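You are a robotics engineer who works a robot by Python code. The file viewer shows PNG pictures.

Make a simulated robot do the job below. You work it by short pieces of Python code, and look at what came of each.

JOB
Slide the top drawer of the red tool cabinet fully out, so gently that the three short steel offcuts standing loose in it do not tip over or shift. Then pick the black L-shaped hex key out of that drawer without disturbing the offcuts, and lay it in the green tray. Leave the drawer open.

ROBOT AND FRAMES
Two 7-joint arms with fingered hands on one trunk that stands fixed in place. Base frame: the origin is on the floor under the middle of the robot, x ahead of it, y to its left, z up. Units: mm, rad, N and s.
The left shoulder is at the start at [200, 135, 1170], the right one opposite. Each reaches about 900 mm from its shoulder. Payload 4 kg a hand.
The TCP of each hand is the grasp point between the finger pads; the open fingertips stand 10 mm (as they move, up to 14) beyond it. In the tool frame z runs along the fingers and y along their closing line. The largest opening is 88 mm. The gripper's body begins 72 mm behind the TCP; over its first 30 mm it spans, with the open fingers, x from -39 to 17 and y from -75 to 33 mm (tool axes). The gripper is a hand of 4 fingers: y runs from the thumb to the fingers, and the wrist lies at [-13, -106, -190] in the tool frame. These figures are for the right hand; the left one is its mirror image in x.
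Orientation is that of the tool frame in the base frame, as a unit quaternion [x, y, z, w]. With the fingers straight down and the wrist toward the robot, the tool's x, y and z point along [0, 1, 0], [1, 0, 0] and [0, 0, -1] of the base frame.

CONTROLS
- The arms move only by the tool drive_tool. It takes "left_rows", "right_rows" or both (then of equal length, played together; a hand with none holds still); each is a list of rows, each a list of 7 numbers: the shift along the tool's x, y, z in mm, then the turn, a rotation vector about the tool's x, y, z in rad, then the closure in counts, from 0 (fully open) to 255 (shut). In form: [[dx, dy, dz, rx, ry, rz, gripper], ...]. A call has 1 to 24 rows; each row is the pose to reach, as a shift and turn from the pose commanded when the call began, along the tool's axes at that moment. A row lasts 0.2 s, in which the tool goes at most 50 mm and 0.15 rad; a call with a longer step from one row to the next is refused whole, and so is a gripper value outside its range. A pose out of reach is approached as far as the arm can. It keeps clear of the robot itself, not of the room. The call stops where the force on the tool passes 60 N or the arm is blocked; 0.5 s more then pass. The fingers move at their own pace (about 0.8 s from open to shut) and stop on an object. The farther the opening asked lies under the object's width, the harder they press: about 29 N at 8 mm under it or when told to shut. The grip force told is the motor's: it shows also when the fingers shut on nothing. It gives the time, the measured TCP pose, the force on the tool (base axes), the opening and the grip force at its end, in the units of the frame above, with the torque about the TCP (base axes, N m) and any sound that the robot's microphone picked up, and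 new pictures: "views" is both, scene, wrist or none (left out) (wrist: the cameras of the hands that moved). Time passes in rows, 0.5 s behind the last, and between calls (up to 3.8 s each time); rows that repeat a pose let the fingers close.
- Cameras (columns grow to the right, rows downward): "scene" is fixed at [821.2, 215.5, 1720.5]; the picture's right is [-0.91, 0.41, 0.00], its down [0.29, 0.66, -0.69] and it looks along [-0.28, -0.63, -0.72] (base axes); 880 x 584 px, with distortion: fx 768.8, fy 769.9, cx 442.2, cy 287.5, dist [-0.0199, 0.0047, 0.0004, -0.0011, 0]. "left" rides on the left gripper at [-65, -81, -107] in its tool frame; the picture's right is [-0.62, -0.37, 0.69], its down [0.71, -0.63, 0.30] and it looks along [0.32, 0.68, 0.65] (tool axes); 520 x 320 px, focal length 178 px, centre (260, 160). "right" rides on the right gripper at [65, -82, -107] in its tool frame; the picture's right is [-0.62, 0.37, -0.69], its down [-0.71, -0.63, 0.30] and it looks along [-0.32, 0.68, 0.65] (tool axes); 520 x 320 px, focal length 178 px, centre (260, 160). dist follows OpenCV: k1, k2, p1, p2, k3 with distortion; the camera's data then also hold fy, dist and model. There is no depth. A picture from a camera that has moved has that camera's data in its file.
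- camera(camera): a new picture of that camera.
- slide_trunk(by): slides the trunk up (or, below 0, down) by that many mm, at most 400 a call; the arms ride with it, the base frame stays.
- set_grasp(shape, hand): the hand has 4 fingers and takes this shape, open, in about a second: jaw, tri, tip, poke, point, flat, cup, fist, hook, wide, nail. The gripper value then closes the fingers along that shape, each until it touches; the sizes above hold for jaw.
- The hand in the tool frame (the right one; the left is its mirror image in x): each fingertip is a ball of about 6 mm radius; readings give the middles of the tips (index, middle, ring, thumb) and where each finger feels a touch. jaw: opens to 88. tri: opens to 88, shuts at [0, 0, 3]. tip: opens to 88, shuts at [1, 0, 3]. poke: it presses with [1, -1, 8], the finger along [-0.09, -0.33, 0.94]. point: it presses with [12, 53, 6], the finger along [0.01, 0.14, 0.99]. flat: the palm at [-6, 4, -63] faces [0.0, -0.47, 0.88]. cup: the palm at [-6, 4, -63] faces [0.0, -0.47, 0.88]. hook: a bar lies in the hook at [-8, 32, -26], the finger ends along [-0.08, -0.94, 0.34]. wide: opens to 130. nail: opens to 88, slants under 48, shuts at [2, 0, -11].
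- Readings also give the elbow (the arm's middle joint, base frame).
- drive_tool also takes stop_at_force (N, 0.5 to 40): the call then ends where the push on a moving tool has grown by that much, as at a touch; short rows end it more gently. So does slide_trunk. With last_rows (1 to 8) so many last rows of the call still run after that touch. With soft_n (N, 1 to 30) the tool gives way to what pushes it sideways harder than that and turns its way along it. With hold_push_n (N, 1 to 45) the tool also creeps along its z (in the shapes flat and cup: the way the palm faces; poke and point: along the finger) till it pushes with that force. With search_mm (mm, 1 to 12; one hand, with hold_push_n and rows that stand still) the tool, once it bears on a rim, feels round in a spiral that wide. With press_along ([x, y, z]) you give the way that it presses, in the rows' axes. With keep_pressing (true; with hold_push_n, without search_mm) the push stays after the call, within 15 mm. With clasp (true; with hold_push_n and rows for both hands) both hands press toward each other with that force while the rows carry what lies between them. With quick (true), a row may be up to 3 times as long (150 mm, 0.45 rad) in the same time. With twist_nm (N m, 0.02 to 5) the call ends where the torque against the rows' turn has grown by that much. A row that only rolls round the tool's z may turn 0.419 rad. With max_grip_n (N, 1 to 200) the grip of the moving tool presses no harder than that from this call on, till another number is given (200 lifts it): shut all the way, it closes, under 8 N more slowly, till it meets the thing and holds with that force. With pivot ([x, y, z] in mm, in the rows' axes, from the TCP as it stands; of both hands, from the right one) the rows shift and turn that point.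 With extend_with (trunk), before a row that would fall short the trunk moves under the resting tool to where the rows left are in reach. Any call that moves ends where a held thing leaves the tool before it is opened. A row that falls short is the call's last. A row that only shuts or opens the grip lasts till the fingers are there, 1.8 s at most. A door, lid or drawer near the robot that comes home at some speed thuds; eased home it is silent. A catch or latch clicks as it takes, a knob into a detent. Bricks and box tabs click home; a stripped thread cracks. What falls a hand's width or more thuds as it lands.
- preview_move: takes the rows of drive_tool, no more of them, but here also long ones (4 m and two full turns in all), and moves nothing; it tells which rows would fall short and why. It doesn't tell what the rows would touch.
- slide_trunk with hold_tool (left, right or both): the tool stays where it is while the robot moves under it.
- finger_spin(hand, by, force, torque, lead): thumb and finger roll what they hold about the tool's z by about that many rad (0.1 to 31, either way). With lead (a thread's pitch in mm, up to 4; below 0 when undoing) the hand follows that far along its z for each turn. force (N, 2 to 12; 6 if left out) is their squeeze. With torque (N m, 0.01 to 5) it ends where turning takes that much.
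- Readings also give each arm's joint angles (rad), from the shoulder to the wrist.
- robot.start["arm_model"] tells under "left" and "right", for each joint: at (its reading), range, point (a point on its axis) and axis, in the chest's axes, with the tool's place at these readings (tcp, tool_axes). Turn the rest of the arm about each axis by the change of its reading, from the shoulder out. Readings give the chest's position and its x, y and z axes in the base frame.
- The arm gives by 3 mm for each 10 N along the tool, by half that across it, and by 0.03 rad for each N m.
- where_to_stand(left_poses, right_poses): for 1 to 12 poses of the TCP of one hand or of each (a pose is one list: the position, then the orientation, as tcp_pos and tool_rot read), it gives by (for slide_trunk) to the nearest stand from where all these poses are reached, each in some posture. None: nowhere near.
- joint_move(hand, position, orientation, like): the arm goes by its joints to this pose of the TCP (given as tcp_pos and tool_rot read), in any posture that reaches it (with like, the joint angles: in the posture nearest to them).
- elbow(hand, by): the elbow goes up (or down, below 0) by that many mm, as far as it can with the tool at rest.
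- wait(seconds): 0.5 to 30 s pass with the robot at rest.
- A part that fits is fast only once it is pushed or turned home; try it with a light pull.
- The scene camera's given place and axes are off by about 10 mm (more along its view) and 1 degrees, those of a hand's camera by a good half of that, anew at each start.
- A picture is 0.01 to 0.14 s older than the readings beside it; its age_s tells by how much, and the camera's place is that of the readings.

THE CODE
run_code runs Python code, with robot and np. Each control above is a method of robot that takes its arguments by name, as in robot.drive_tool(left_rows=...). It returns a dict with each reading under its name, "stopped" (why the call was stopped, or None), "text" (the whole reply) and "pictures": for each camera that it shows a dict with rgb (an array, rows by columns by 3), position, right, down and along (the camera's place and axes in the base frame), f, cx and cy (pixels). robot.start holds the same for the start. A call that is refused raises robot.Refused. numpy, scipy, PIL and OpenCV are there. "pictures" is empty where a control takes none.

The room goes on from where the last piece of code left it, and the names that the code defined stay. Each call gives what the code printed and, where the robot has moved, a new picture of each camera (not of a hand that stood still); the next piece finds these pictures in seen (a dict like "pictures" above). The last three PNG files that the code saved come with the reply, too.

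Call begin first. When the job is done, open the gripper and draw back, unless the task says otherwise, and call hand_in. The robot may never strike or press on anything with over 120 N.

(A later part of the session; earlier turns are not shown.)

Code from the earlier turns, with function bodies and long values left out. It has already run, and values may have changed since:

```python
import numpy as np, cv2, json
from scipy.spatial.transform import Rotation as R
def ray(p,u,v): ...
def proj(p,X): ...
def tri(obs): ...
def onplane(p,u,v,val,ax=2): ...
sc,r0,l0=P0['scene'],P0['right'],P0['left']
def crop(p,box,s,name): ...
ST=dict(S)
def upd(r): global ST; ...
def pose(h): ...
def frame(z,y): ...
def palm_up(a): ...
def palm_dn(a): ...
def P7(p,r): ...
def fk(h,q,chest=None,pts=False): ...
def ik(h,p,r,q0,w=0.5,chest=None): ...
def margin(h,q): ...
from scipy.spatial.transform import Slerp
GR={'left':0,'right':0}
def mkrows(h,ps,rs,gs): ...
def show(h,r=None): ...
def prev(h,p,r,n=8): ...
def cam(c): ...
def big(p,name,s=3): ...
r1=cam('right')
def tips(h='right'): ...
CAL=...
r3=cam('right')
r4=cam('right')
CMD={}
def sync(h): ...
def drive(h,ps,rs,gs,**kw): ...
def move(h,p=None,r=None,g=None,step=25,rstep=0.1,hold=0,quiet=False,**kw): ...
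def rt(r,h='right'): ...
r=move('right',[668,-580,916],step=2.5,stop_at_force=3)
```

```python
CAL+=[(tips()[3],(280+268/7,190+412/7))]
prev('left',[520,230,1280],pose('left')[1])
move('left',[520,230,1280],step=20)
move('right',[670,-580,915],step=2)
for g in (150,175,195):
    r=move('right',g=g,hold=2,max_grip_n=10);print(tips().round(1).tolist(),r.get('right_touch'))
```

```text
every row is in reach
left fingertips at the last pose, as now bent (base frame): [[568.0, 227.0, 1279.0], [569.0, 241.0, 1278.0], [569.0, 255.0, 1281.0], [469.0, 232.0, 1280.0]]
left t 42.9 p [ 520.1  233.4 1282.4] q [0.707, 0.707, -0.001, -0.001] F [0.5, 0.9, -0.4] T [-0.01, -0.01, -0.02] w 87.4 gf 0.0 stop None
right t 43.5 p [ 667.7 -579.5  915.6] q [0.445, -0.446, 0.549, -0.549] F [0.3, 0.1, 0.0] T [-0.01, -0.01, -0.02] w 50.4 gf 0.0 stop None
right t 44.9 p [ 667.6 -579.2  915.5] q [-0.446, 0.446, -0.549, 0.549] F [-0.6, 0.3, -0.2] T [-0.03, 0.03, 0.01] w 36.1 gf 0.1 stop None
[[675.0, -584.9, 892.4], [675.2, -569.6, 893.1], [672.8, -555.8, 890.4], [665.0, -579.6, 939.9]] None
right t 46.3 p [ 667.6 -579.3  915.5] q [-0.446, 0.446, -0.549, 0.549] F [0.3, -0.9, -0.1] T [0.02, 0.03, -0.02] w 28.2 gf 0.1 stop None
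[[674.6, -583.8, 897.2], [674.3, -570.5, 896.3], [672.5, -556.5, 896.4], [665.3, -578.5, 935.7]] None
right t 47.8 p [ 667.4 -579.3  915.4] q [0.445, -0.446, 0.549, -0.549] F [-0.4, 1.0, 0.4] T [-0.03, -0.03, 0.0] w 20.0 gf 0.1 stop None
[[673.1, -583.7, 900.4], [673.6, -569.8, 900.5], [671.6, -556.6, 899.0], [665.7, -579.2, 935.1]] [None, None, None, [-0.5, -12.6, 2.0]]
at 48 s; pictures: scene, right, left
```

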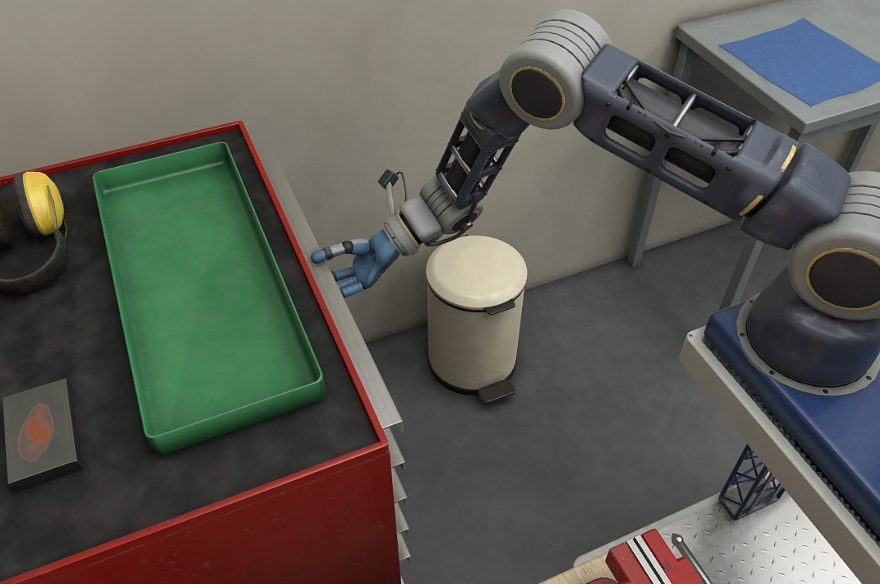

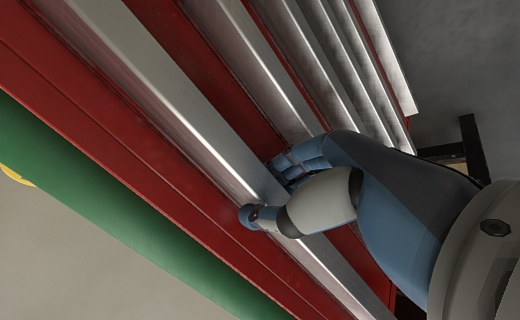

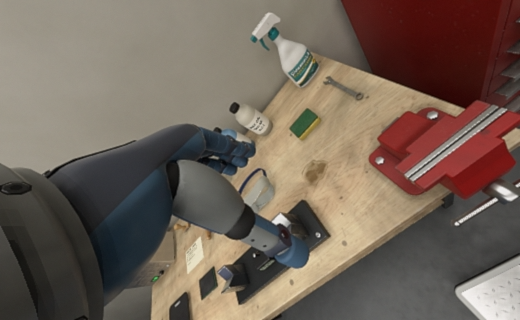

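```python
move('right',[673,-580,921],step=2)
for g in (210,222,235):
    r=move('right',g=g,hold=2,max_grip_n=10);print(tips().round(1).tolist(),r.get('right_touch'))
```

```text
right t 48.9 p [ 671.2 -580.5  920.3] q [0.445, -0.446, 0.549, -0.549] F [-0.6, 0.2, -0.1] T [0.0, 0.03, -0.01] w 21.0 gf 0.0 stop None
right t 50.0 p [ 671.2 -580.4  920.2] q [0.445, -0.446, 0.549, -0.549] F [-0.4, 0.2, -0.8] T [0.0, -0.02, -0.01] w 14.1 gf 0.0 stop None
[[677.6, -585.5, 907.9], [677.7, -571.5, 907.6], [673.8, -557.7, 906.9], [670.8, -580.6, 934.9]] None
right t 50.7 p [ 671.3 -580.4  920.2] q [0.445, -0.446, 0.549, -0.549] F [0.8, -0.4, 0.1] T [0.01, 0.01, 0.04] w 11.4 gf 0.0 stop None
[[677.0, -585.5, 909.5], [676.8, -571.1, 909.2], [673.5, -557.5, 908.4], [670.5, -579.9, 933.6]] None
right t 51.9 p [ 672.4 -581.2  922.3] q [0.445, -0.445, 0.55, -0.549] F [1.5, -0.5, 2.7] T [0.02, -0.12, 0.0] w 9.7 gf 9.9 stop None
[[676.0, -586.5, 916.5], [675.0, -572.0, 916.0], [673.2, -557.5, 917.4], [671.9, -581.6, 932.3]] [[5.8, 14.6, -18.4], None, [-26.1, 15.1, -18.9], [-0.3, -6.2, 0.8]]
at 52 s; pictures: scene, right
```

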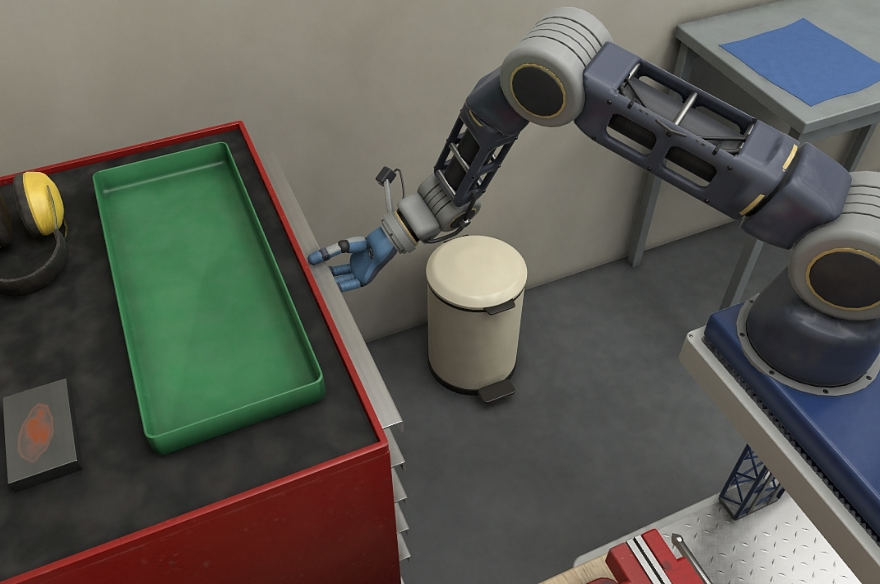

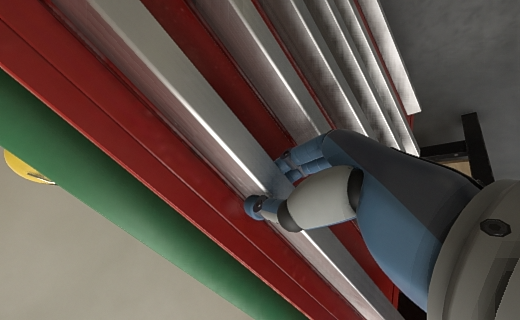

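```python
for n in (15,22):
    r=move('right',g=255,hold=3,max_grip_n=n);print(tips().round(1).tolist(),r.get('right_touch'))
x=673
for i in range(4):
    x-=1.5
    r=move('right',[x,-580,921.5],step=0.25,hold=2);print('  ',x,tips().round(1).tolist(),[l for l in r['text'].split('\n') if 'sound' in l or 'hear' in l])
```

```text
right t 52.9 p [ 672.6 -581.   922.6] q [0.443, -0.444, 0.552, -0.55] F [1.5, -0.5, 3.6] T [-0.03, -0.22, -0.04] w 7.5 gf 15.1 stop None
[[675.4, -585.1, 917.1], [674.9, -571.8, 918.2], [673.2, -557.6, 918.7], [672.7, -581.1, 931.7]] [[6.4, 15.2, -18.3], None, [-25.0, 15.2, -17.6], [-0.3, -4.9, 0.5]]
right t 53.8 p [ 672.4 -579.3  923.7] q [0.443, -0.443, 0.551, -0.551] F [1.4, 0.6, 3.3] T [0.01, -0.33, -0.02] w 5.4 gf 22.2 stop None
[[675.3, -583.4, 918.2], [674.0, -569.9, 921.3], [672.3, -556.7, 919.4], [672.4, -579.4, 932.8]] [[5.8, 15.3, -17.4], [-9.3, -0.9, 1.4], [-24.5, 15.0, -18.1], [-0.8, -4.1, 0.3]]
right t 55.7 p [ 672.1 -580.2  923.1] q [-0.443, 0.443, -0.551, 0.551] F [3.7, -1.9, 1.2] T [-0.04, -0.4, 0.06] w 6.0 gf 22.1 stop None
   671.5 [[676.3, -585.5, 916.7], [673.5, -572.1, 918.3], [672.8, -557.0, 918.3], [672.6, -581.6, 931.6]] []
right t 57.4 p [ 671.8 -580.4  923. ] q [-0.443, 0.443, -0.551, 0.551] F [4.9, -1.7, 1.2] T [0.0, -0.37, 0.04] w 6.0 gf 21.7 stop None
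   670.0 [[676.0, -585.7, 916.6], [673.2, -572.3, 918.2], [672.5, -557.2, 918.2], [672.3, -581.8, 931.5]] []
right t 59.1 p [ 670.1 -579.1  923.3] q [0.441, -0.442, 0.553, -0.551] F [8.2, -2.4, -0.4] T [-0.03, -0.41, 0.04] w 5.6 gf 22.2 stop None
   668.5 [[674.3, -584.4, 917.0], [670.7, -571.4, 920.8], [670.9, -555.9, 918.5], [670.5, -580.5, 931.8]] []
right t 60.8 p [ 670.  -580.4  921.7] q [-0.442, 0.442, -0.552, 0.552] F [10.5, -2.4, -0.8] T [-0.05, -0.4, 0.05] w 5.6 gf 22.1 stop None
   667.0 [[674.2, -585.7, 915.4], [670.7, -572.7, 917.0], [670.8, -557.2, 917.0], [670.5, -581.8, 930.2]] []
at 61 s; pictures: scene, right
```

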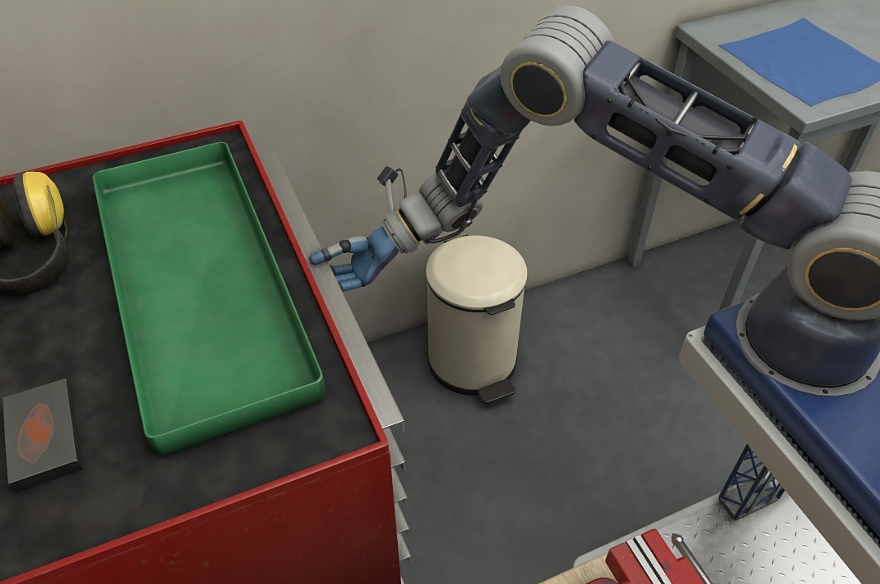

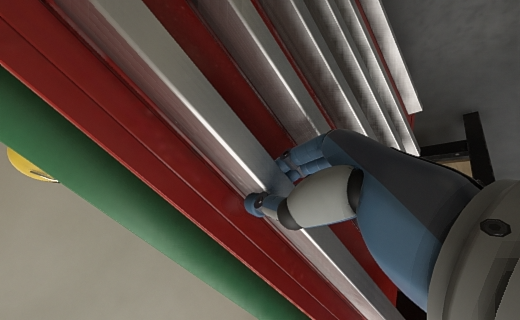

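```python
for i in range(8):
    x-=1.0
    r=move('right',[x,-580,921.5],step=0.2,hold=2);print('  ',x,tips().round(1).tolist(),[l for l in r['text'].split('\n') if 'sound' in l or 'hear' in l or 'click' in l])
    if ST['right_force'][0]>22: break
```

```text
right t 62.3 p [ 669.6 -580.7  921.7] q [-0.442, 0.442, -0.551, 0.552] F [10.0, -3.2, -3.4] T [-0.05, -0.37, 0.0] w 5.2 gf 21.6 stop None
   666.0 [[673.8, -586.0, 915.4], [670.9, -570.7, 917.8], [670.3, -557.5, 917.0], [670.0, -581.4, 929.1]] []
right t 63.8 p [ 668.3 -579.8  922.6] q [-0.442, 0.442, -0.552, 0.552] F [9.1, -2.7, -0.1] T [-0.02, -0.34, -0.01] w 5.2 gf 22.2 stop None
   665.0 [[672.5, -585.1, 916.3], [669.6, -569.8, 918.7], [669.3, -556.0, 916.6], [668.7, -580.5, 930.0]] []
right t 65.3 p [ 666.5 -579.5  923.5] q [-0.443, 0.441, -0.552, 0.552] F [9.5, -4.9, -0.2] T [-0.01, -0.36, 0.05] w 5.2 gf 22.0 stop None
   664.0 [[670.7, -584.8, 917.2], [667.8, -569.5, 919.6], [667.5, -555.7, 917.4], [666.9, -580.2, 930.9]] []
right t 66.8 p [ 667.2 -580.6  923.6] q [0.443, -0.442, 0.552, -0.551] F [10.9, -5.2, 0.3] T [-0.02, -0.35, 0.0] w 5.3 gf 22.0 stop None
   663.0 [[671.4, -585.9, 917.3], [668.6, -571.4, 920.7], [668.4, -557.1, 919.1], [667.6, -581.3, 931.0]] []
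right t 68.3 p [ 666.2 -579.5  922.9] q [-0.443, 0.442, -0.551, 0.551] F [9.3, -3.9, -0.4] T [-0.02, -0.35, 0.02] w 5.3 gf 22.1 stop None
   662.0 [[670.4, -584.8, 916.6], [667.5, -570.3, 920.0], [667.4, -556.0, 918.4], [666.6, -580.2, 930.3]] []
right t 69.8 p [ 663.4 -579.6  922.8] q [-0.442, 0.443, -0.551, 0.552] F [9.0, -3.3, -1.7] T [0.02, -0.37, 0.05] w 6.1 gf 21.7 stop None
   661.0 [[667.6, -584.9, 916.4], [663.8, -571.6, 919.9], [664.8, -555.9, 917.4], [663.8, -580.3, 930.2]] []
right t 71.4 p [ 661.  -579.8  922.4] q [-0.443, 0.442, -0.551, 0.552] F [7.2, -2.8, 0.4] T [0.02, -0.35, 0.01] w 6.1 gf 21.5 stop None
   660.0 [[665.2, -585.1, 916.1], [661.4, -571.8, 919.5], [662.0, -555.5, 916.8], [661.4, -580.5, 929.8]] []
right t 72.9 p [ 660.6 -579.5  922.4] q [0.443, -0.442, 0.552, -0.551] F [7.0, -5.1, -0.3] T [-0.03, -0.36, 0.0] w 6.1 gf 21.9 stop None
   659.0 [[664.8, -584.8, 916.1], [661.0, -571.5, 919.5], [661.6, -555.2, 916.7], [661.0, -580.2, 929.8]] []
at 73 s; pictures: scene, right
```

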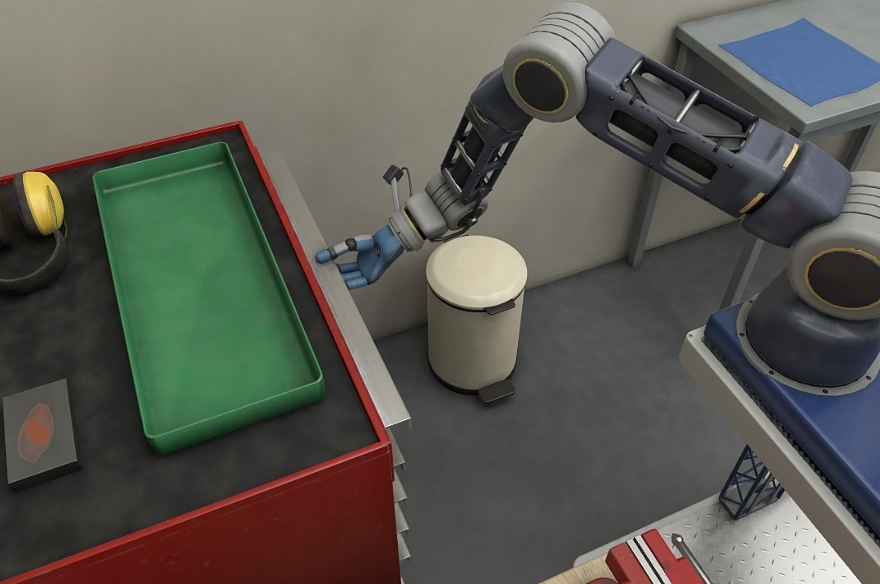

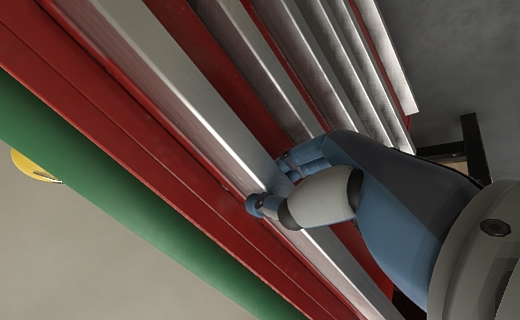

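```python
LOG=[]
def stroke(dx,n=22,**kw):
    p0,r_=CMD['right'];F=np.array(ST['right_force'])
    d=np.array([-dx,np.clip(F[1]*0.15,-1,1),np.clip(F[2]*0.12,-1,1)])
    v=np.minimum(np.minimum(np.arange(1,n+1),np.arange(n,0,-1)),4).astype(float);s=np.cumsum(v)/v.sum()
    ps=[p0+d*t for t in s]+[p0+d]*2
    r=drive('right',ps,[r_]*len(ps),[255]*len(ps),**kw)
    ex=[l for l in r['text'].split('\n') if not l.startswith(('left','right','chest','trunk','time'))]
    print('cmd',CMD['right'][0].round(1),'p',pose('right')[0],'F',ST['right_force'],'w',ST['right_gripper_width'],ST['right_grasp_force'],ex)
    return r
for dx in (8,14,22,30,30):
    r=stroke(dx)
    if r['stopped'] or np.linalg.norm(ST['right_force'])>16: break
print(tips(),r.get('right_touch'))
```

```text
cmd [ 651.  -580.8  921.5] p [ 651.8 -580.7  923.3] F [2.4, -1.1, 2.4] w 5.4 22.0 []
cmd [ 637.  -580.9  921.8] p [ 638.8 -579.8  923.1] F [3.5, 0.3, -1.0] w 5.6 21.5 []
cmd [ 615.  -580.9  921.6] p [ 617.3 -581.7  924. ] F [3.3, -0.1, 2.3] w 5.5 21.9 []
cmd [ 585.  -580.9  921.9] p [ 586.  -579.3  923.4] F [4.0, 0.3, 2.9] w 5.5 22.1 []
cmd [ 555.  -580.9  922.3] p [ 556.2 -581.4  924.1] F [4.4, -2.4, -0.8] w 6.2 22.0 []
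[[ 558.5  -582.91  917.96]
 [ 557.35 -572.31  920.64]
 [ 557.03 -557.61  920.02]
 [ 556.39 -580.77  932.44]] [[2.4, 15.2, -19.2], [-9.2, 0.6, 2.7], [-25.4, 15.3, -18.5], [0.0, -4.7, 0.7]]
at 97 s; pictures: scene, right
```

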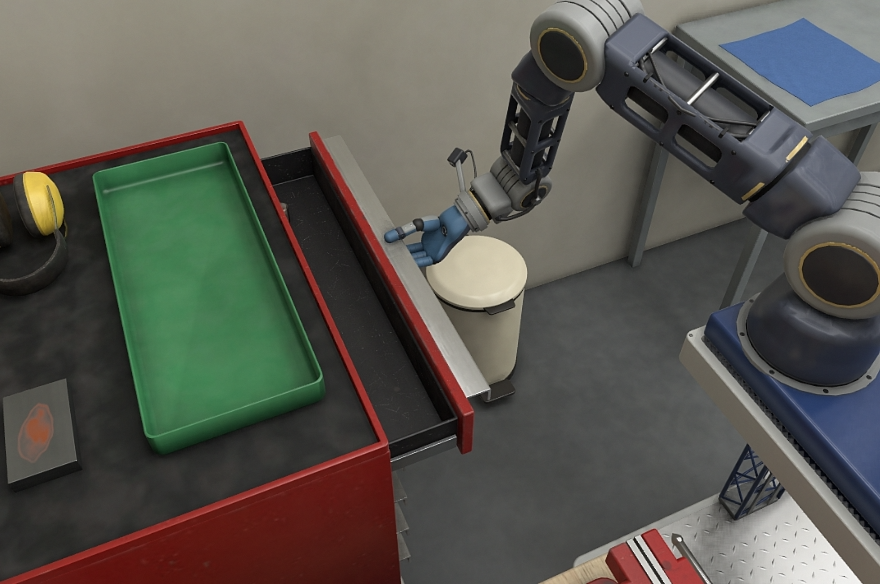

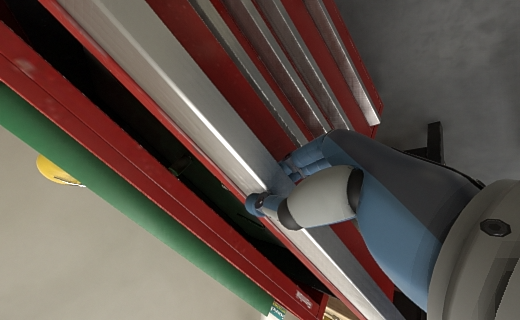

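```python
LOG.append((pose('right')[0],cam('scene'),cam('right')))
for dx in (28,28,28,28):
    r=stroke(dx,stop_at_force=8)
    LOG.append((pose('right')[0],cam('scene'),cam('right')))
    if r['stopped'] or np.linalg.norm(ST['right_force'])>12: break
crop(LOG[-1][1],(240,100,580,480),4,'a.png');big(LOG[-1][2],'b.png')
```

```text
cmd [ 527.  -581.2  922.2] p [ 527.5 -581.1  923.6] F [3.8, -0.7, -0.2] w 6.3 21.7 []
cmd [ 499.  -581.3  922.1] p [ 499.4 -581.6  922.9] F [3.4, 0.5, -0.3] w 6.3 21.8 []
cmd [ 471.  -581.2  922.1] p [ 471.5 -579.9  924.3] F [2.8, -0.7, -1.5] w 6.2 22.3 []
cmd [ 443.  -581.4  921.9] p [ 444.9 -580.8  922.8] F [3.9, -2.1, -0.5] w 6.1 22.6 []
at 117 s; pictures: scene, right, a.png, b.png
```

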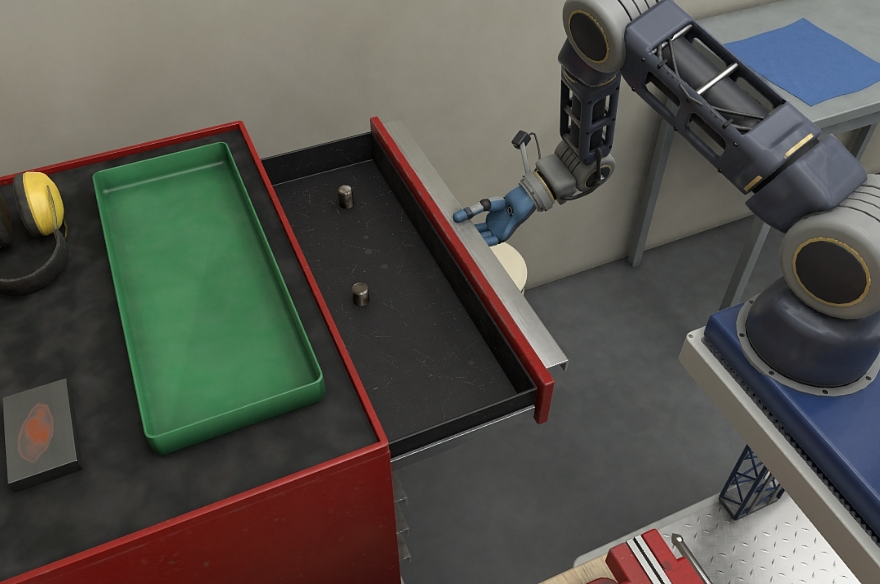

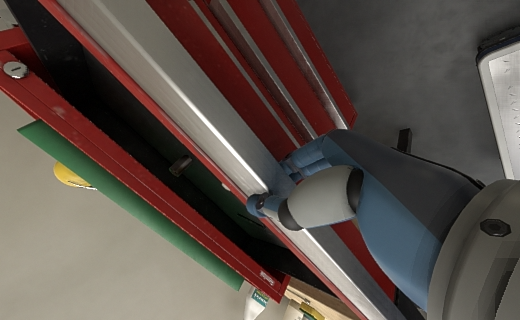

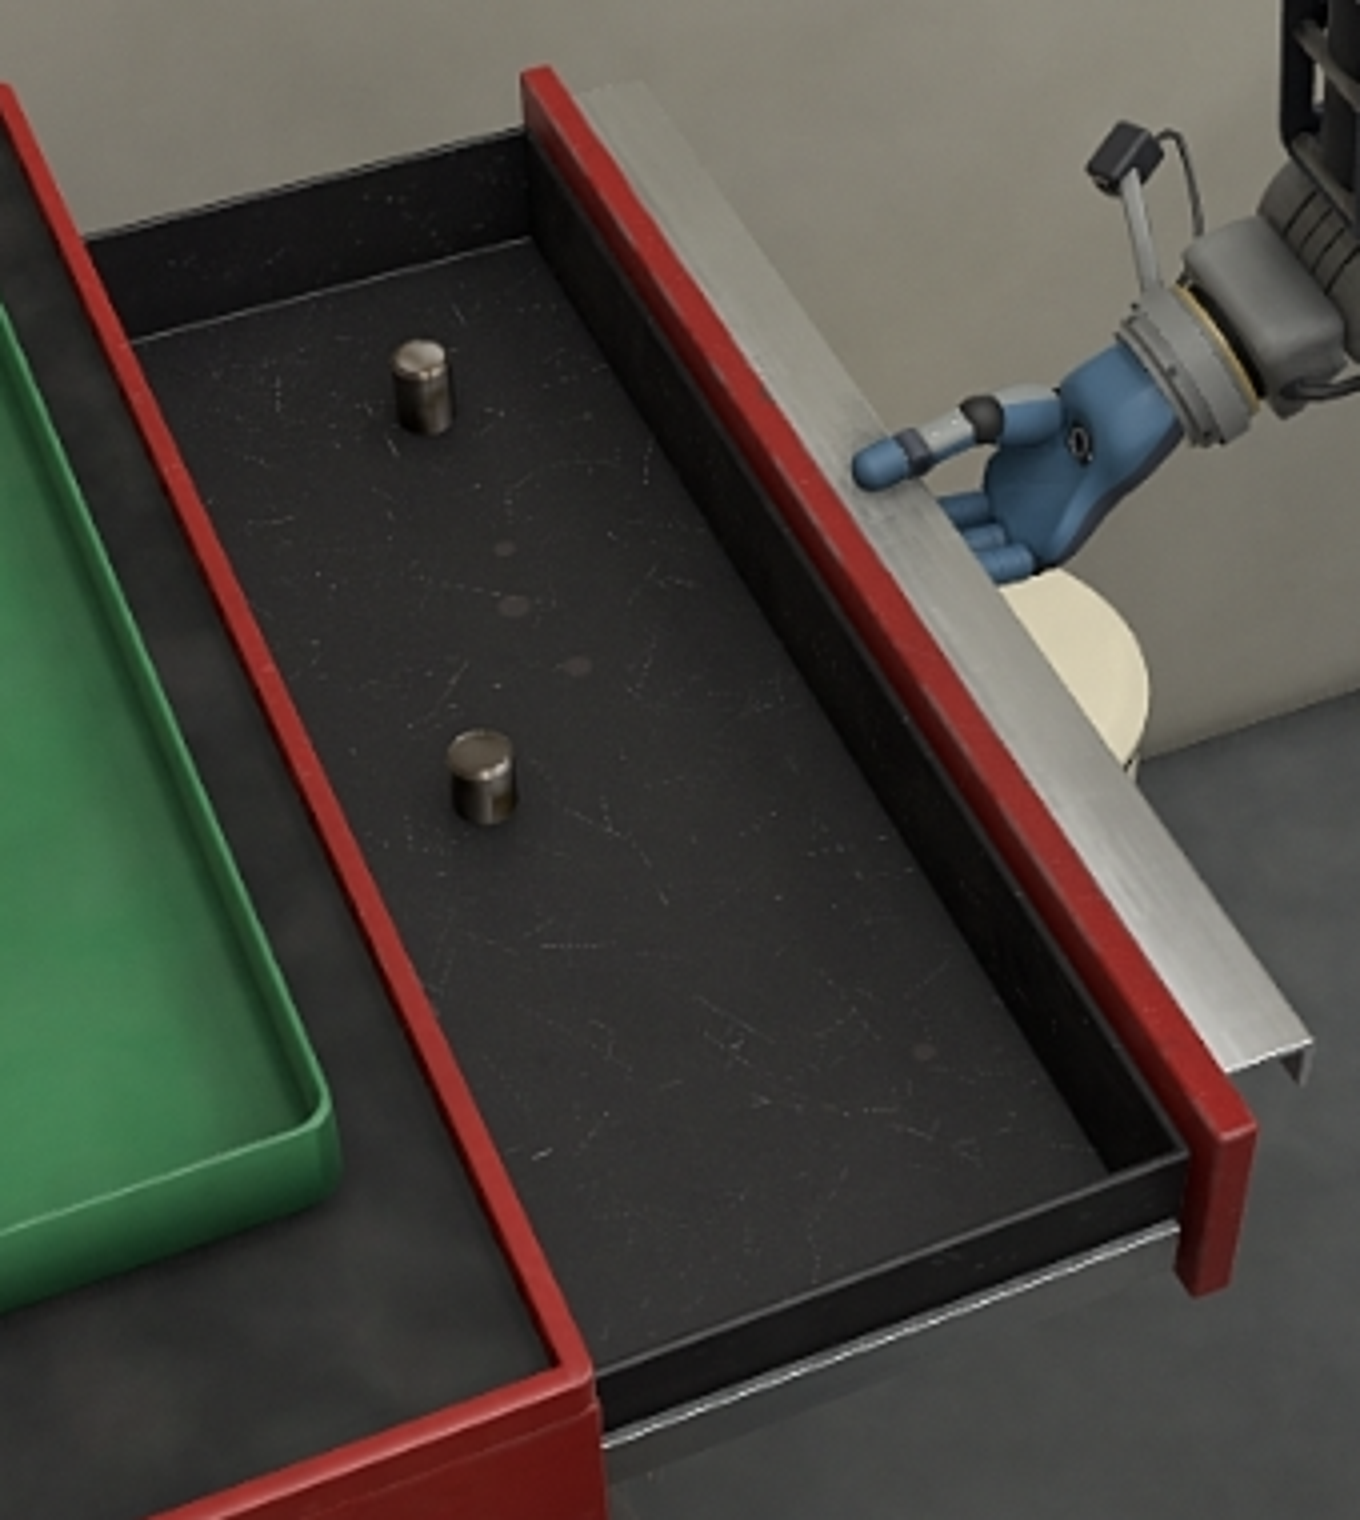

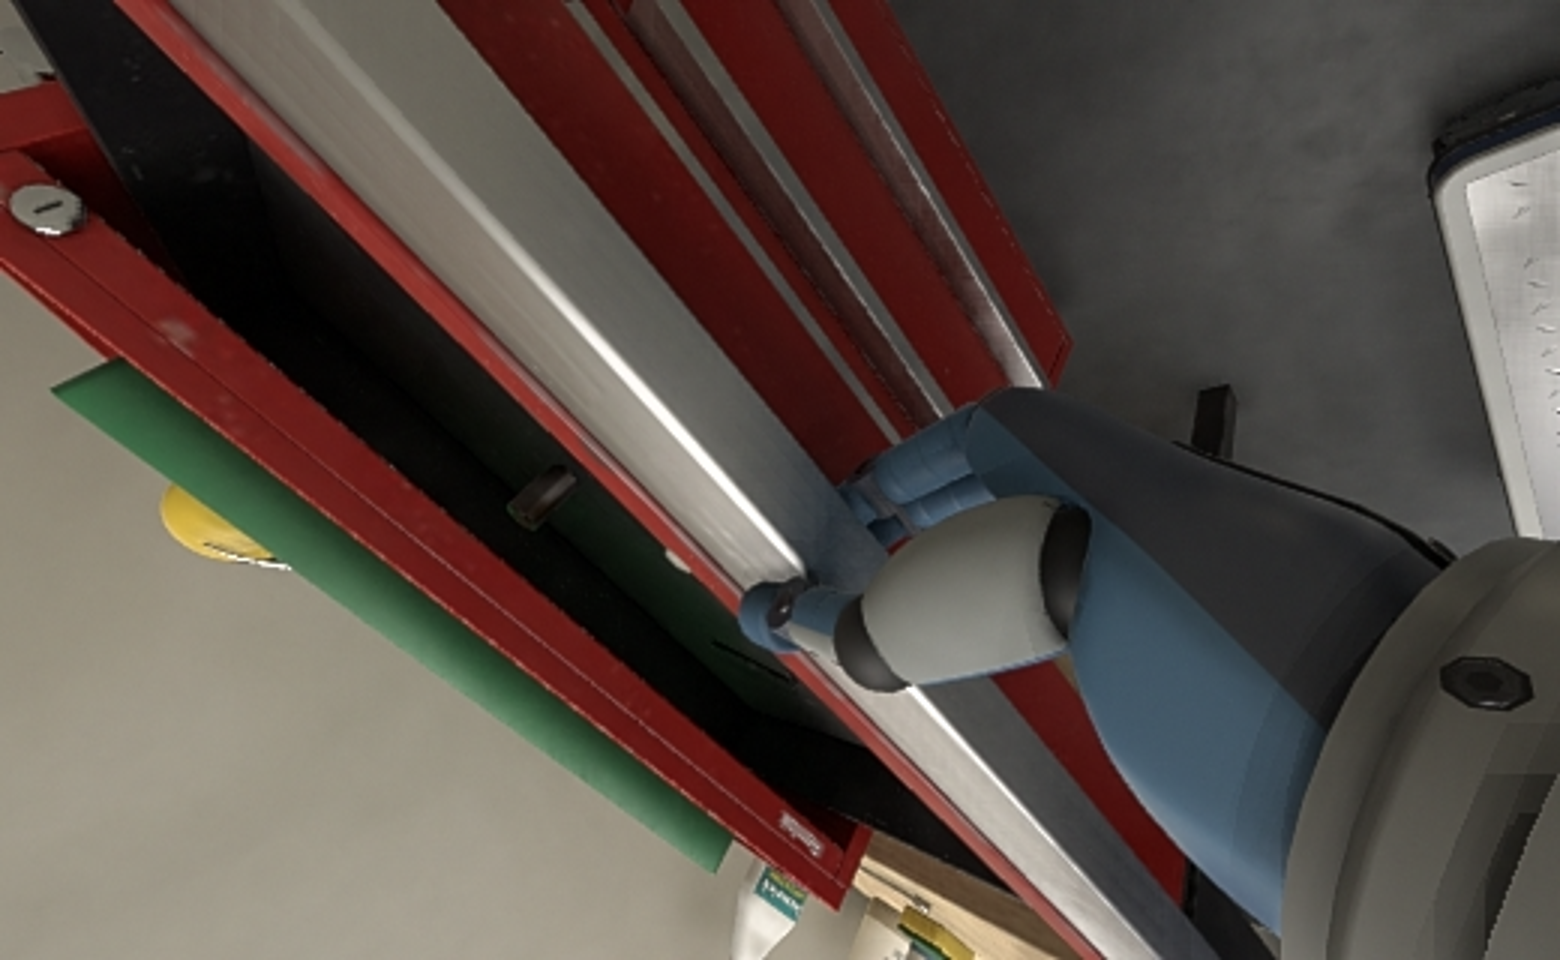

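```python
CAL+=[(tips()[3],(240+873/4,100+467/4))]
for dx in (20,20,20,20,20):
    r=stroke(dx,stop_at_force=6)
    LOG.append((pose('right')[0],cam('scene'),cam('right')))
    if r['stopped'] or ST['right_force'][0]>8: break
print(ST['right_joint angles'])
crop(LOG[-1][1],(240,80,660,480),3,'a.png')
```

```text
cmd [ 423.  -581.7  921.9] p [ 423.6 -579.8  923.7] F [3.7, 0.4, 4.5] w 6.2 22.1 []
cmd [ 403.  -581.6  922.4] p [ 404.4 -581.1  923.6] F [4.3, 1.0, -1.2] w 5.2 22.2 []
cmd [ 383.  -581.5  922.3] p [ 382.9 -581.3  924. ] F [4.4, 1.4, 3.5] w 6.3 22.0 []
cmd [ 363.  -581.2  922.7] p [ 365.2 -580.9  923.6] F [3.0, 1.6, -0.9] w 6.3 22.1 []
cmd [ 343.  -581.   922.6] p [ 342.5 -580.8  924.9] F [3.3, 0.5, -2.2] w 6.3 21.9 []
[1.4, 1.185, -0.4, 1.824, 1.569, 1.515, 0.168]
at 143 s; pictures: scene, right, a.png
```

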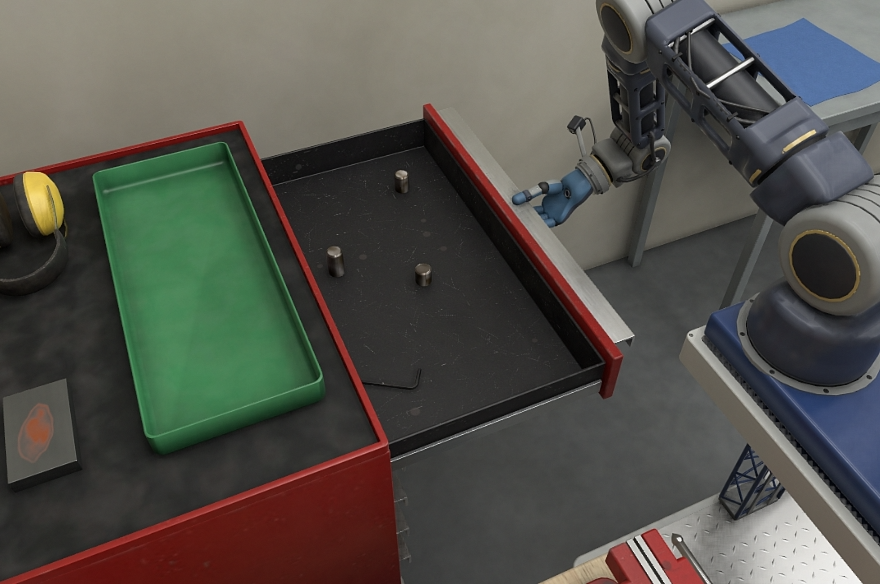

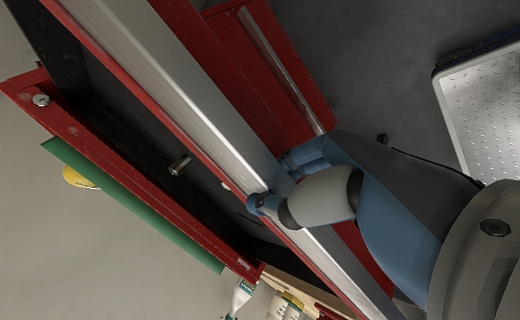

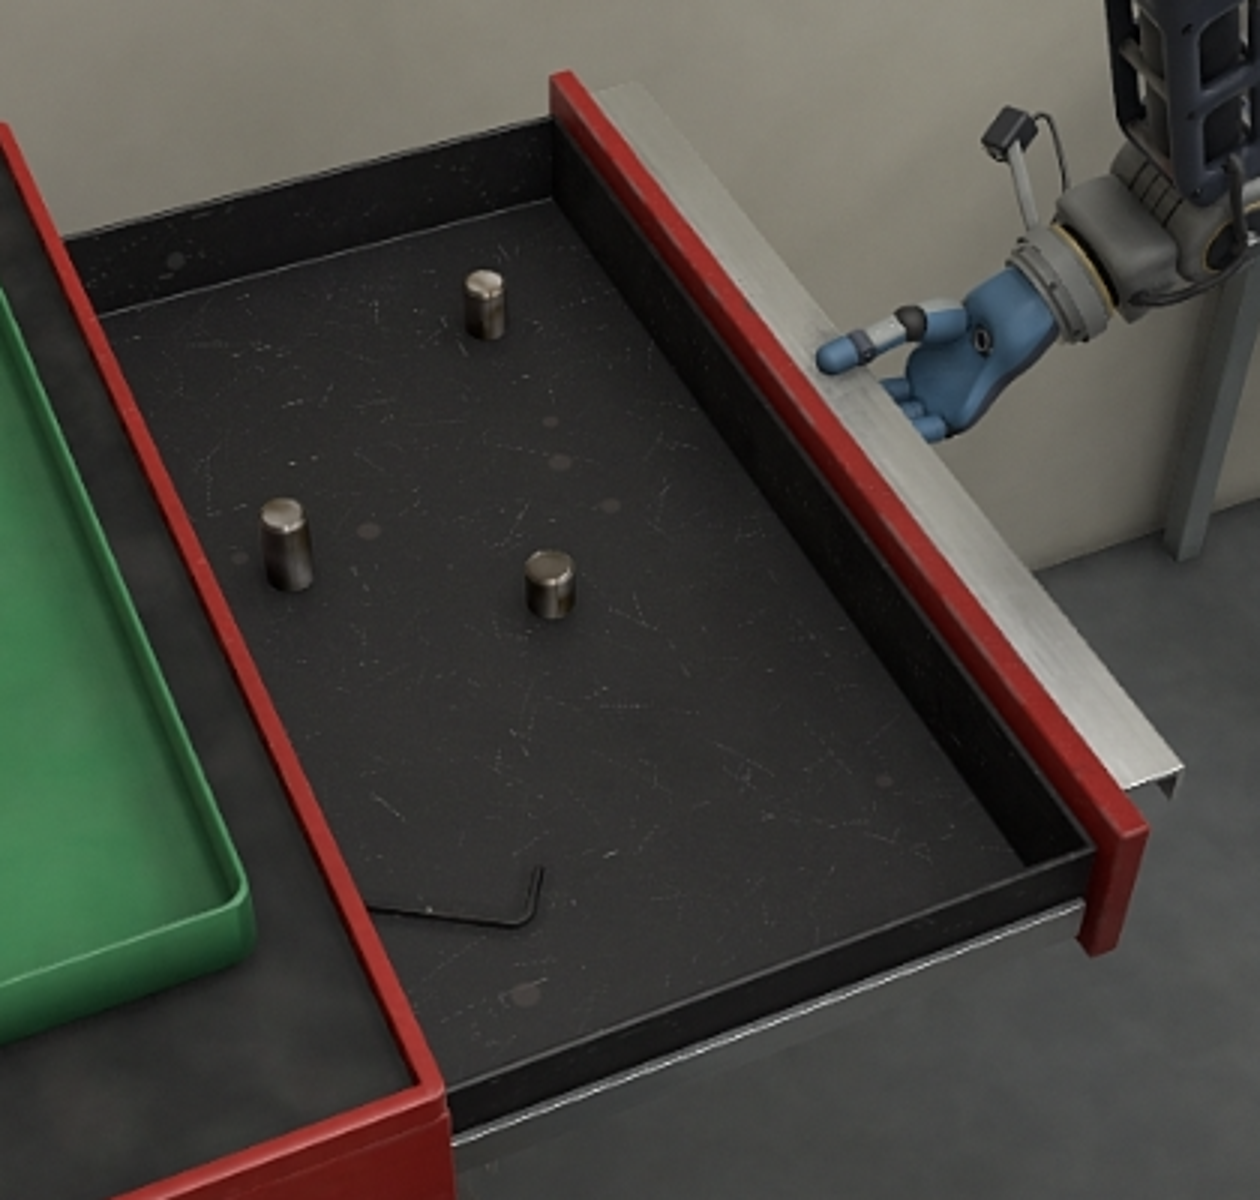

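```python
CAL+=[(tips()[3],(240+832/3,80+359/3))]
prev('right',[240,-581,922.6],palm_up(-12))
for dx in (13,)*7:
    r=stroke(dx,stop_at_force=6)
    LOG.append((pose('right')[0],cam('scene'),cam('right')))
    if r['stopped'] or ST['right_force'][0]>8: break
print(ST['right_joint angles'],tips())
crop(LOG[-1][1],(240,80,700,480),3,'a.png')
```

```text
every row is in reach
right fingertips at the last pose, as now bent (base frame): [[242.0, -586.0, 917.0], [240.0, -572.0, 919.0], [240.0, -558.0, 918.0], [240.0, -581.0, 930.0]]
cmd [ 330.  -580.9  922.3] p [ 331.7 -580.   924.3] F [4.1, 1.7, 2.6] w 5.7 22.5 []
cmd [ 317.  -580.7  922.6] p [ 317.2 -580.1  924.5] F [4.3, 1.2, -0.7] w 6.1 22.4 []
cmd [ 304.  -580.5  922.5] p [ 304.7 -581.3  924.4] F [4.6, 1.8, 3.2] w 6.6 22.4 []
cmd [ 299.3 -580.1  924.4] p [ 299.3 -580.1  924.4] F [2.4, -0.2, -1.9] w 5.4 21.7 ["stopped in row 14 (right hand): the force on the tool changed by as much as was asked; the commanded pose now lies on the row's line, as far along as the tool got"]
[1.48, 1.206, -0.429, 1.789, 1.497, 1.566, 0.15] [[ 303.97 -584.97  918.08]
 [ 299.83 -571.39  920.64]
 [ 299.79 -556.29  919.24]
 [ 299.23 -580.41  931.77]]
at 161 s; pictures: scene, right, a.png
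```

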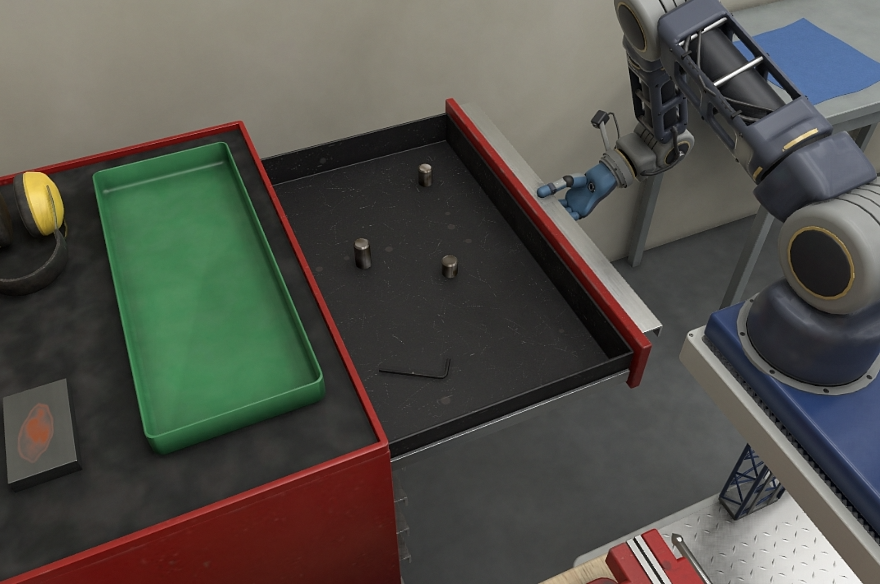

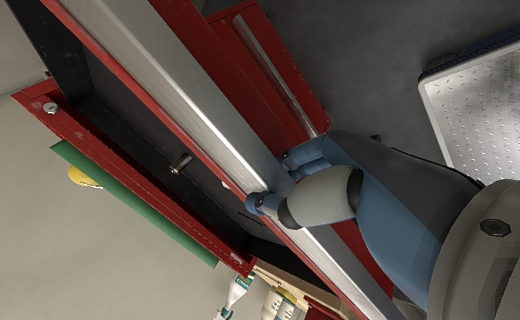

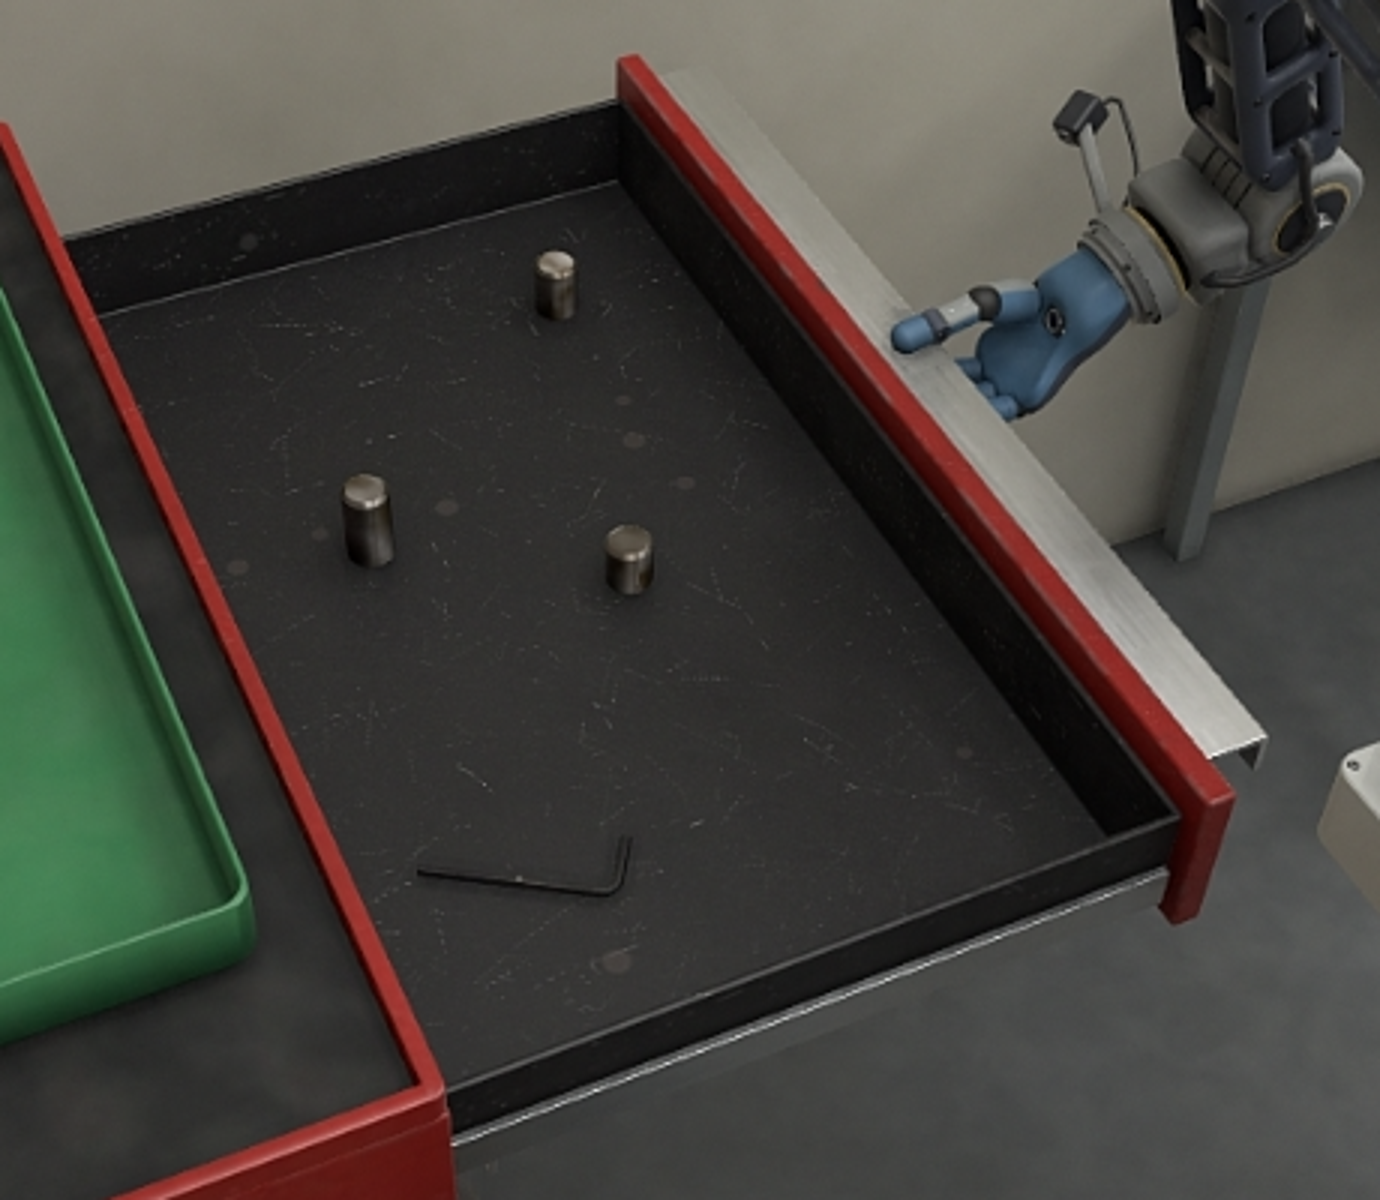

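```python
CAL+=[(tips()[3],(240+907/3,80+337/3))]
x=CMD['right'][0][0]
for i in range(10):
    x-=1.2
    r=move('right',[x,-580.3,923],step=0.25,hold=2);print('  ',round(x,1),proj(sc,tips()[3]).round(1),[l for l in r['text'].split('\n') if not l.startswith(('left','right','chest','trunk','time'))])
    if ST['right_force'][0]>15: break
s=cam('scene');crop(s,(600,300,700,400),6,'a.png');crop(LOG[-1][1],(600,300,700,400),6,'b.png')
```

```text
right t 163.3 p [ 299.3 -580.2  924.3] q [-0.443, 0.44, -0.55, 0.555] F [5.2, 0.6, 1.2] T [-0.02, -0.36, 0.03] w 6.3 gf 22.1 stop None
   298.1 [[538.1 205.4]] []
right t 164.8 p [ 299.2 -580.2  924. ] q [-0.444, 0.44, -0.55, 0.554] F [4.7, 0.7, 2.8] T [0.0, -0.33, 0.01] w 5.8 gf 21.8 stop None
   296.9 [[537.9 205.5]] []
right t 166.4 p [ 298.9 -580.6  924.3] q [-0.443, 0.44, -0.549, 0.555] F [8.0, 2.4, -2.3] T [-0.03, -0.41, 0.01] w 5.8 gf 21.8 stop None
   295.7 [[537.9 205.1]] []
right t 167.9 p [ 298.9 -580.4  924.2] q [-0.442, 0.44, -0.55, 0.555] F [10.1, -0.2, -3.4] T [0.05, -0.42, 0.04] w 5.4 gf 22.4 stop None
   294.5 [[538.  205.2]] []
right t 169.4 p [ 299.1 -580.2  923.4] q [-0.442, 0.44, -0.55, 0.556] F [12.2, 0.5, -3.4] T [0.05, -0.41, 0.02] w 4.9 gf 22.4 stop None
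   293.3 [[537.9 205.7]] []
right t 170.9 p [ 299.  -580.3  923.4] q [-0.443, 0.438, -0.55, 0.556] F [14.0, -0.6, -3.3] T [-0.04, -0.4, -0.01] w 5.5 gf 22.3 stop None
   292.1 [[537.9 205.7]] []
right t 172.5 p [ 298.6 -579.   923.9] q [-0.441, 0.439, -0.549, 0.558] F [18.7, 1.2, -5.2] T [0.23, -0.62, 0.06] w 4.9 gf 22.1 stop None
   290.9 [[538.6 205.4]] []
at 172 s; pictures: scene, a.png, b.png
```

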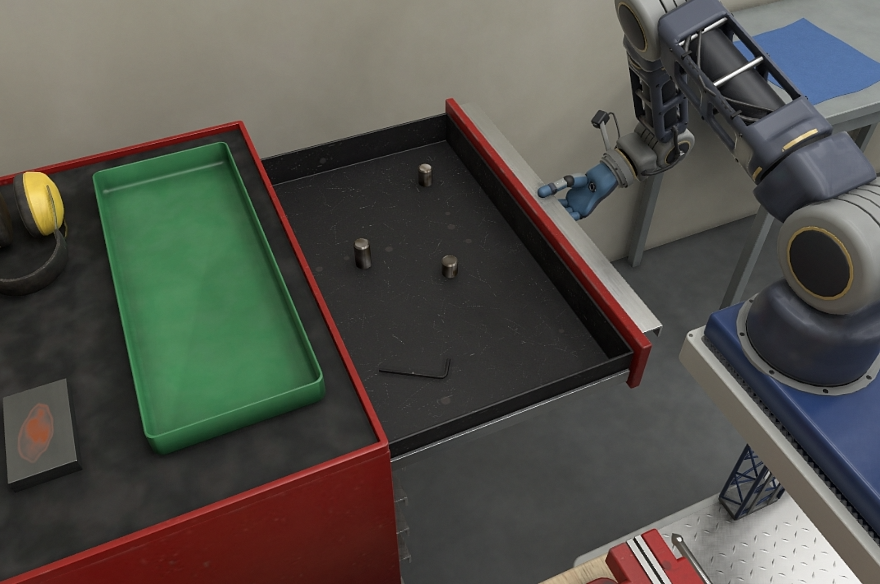

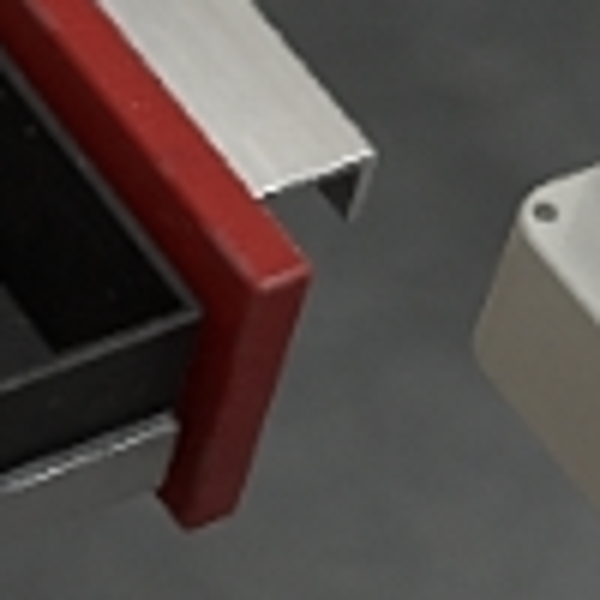

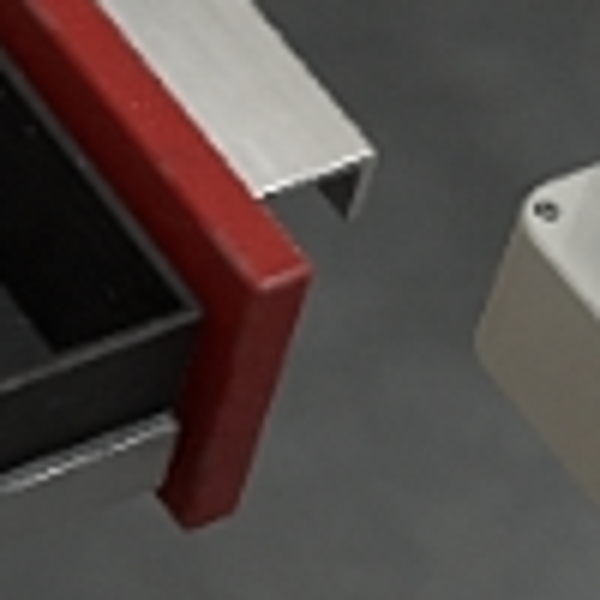

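```python
SOPEN=cam('scene')
move('right',[297.5,-580.3,922.5],step=0.5,hold=2)
for n in (14,8,4):
    move('right',g=255,hold=2,max_grip_n=n)
move('right',g=205,hold=2);print(tips().round(1).tolist())
move('right',[295.5,-580.3,919],g=175,step=1,hold=1);print(tips().round(1).tolist())
r=move('right',[293,-580.3,915],g=115,step=1,hold=2);print(tips().round(1).tolist(),r.get('right_touch'))
r=move('right',[245,-580.3,915],step=2.5,stop_at_force=3);print(tips().round(1).tolist(),r.get('right_touch'))
print(ST['right_joint angles'])
s=cam('scene');crop(s,(600,300,700,400),6,'a.png')
```

```text
right t 175.7 p [ 297.7 -580.7  924.2] q [-0.443, 0.439, -0.551, 0.554] F [5.3, -0.2, 3.8] T [-0.05, -0.32, 0.06] w 5.3 gf 22.0 stop None
right t 176.8 p [ 297.7 -580.8  923.8] q [-0.443, 0.442, -0.55, 0.553] F [4.1, 1.8, 4.1] T [0.02, -0.21, -0.02] w 4.9 gf 14.3 stop None
right t 177.5 p [ 298.6 -581.9  923. ] q [-0.443, 0.443, -0.55, 0.552] F [3.0, 1.2, 1.7] T [0.03, -0.17, 0.02] w 6.1 gf 8.8 stop None
right t 178.6 p [ 298.4 -582.2  922.6] q [-0.444, 0.444, -0.55, 0.551] F [3.4, -1.1, 2.4] T [0.0, -0.05, -0.02] w 7.4 gf 3.8 stop None
right t 180.1 p [ 297.8 -581.   921.9] q [-0.445, 0.446, -0.549, 0.549] F [0.7, -0.2, 1.1] T [0.02, -0.01, -0.02] w 17.5 gf 0.1 stop None
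[[303.3, -587.0, 909.6], [303.5, -572.1, 909.0], [301.7, -558.1, 907.7], [296.1, -580.8, 938.0]]
right t 181.7 p [ 294.4 -581.4  920.1] q [-0.445, 0.446, -0.549, 0.549] F [-0.2, 0.1, -0.9] T [0.01, -0.04, 0.03] w 28.3 gf 0.1 stop None
[[301.3, -587.1, 902.4], [301.3, -571.6, 901.9], [299.4, -557.9, 900.6], [291.5, -581.1, 941.3]]
right t 183.7 p [ 291.5 -580.1  914.4] q [-0.445, 0.446, -0.549, 0.549] F [0.8, 1.0, -0.6] T [0.04, 0.01, -0.01] w 46.8 gf 0.0 stop None
[[301.1, -585.2, 885.7], [300.8, -570.4, 886.1], [299.5, -557.5, 885.1], [287.9, -579.2, 943.5]] None
right t 188.2 p [ 243.3 -579.9  916.3] q [-0.445, 0.446, -0.549, 0.549] F [-0.7, -0.1, 0.7] T [0.01, 0.0, 0.0] w 46.8 gf 0.0 stop None
[[252.9, -585.0, 887.6], [252.6, -570.2, 888.0], [251.3, -557.3, 887.0], [239.7, -579.0, 945.4]] None
[1.576, 1.243, -0.469, 1.723, 1.421, 1.602, 0.14]
at 188 s; pictures: scene, right, a.png
```

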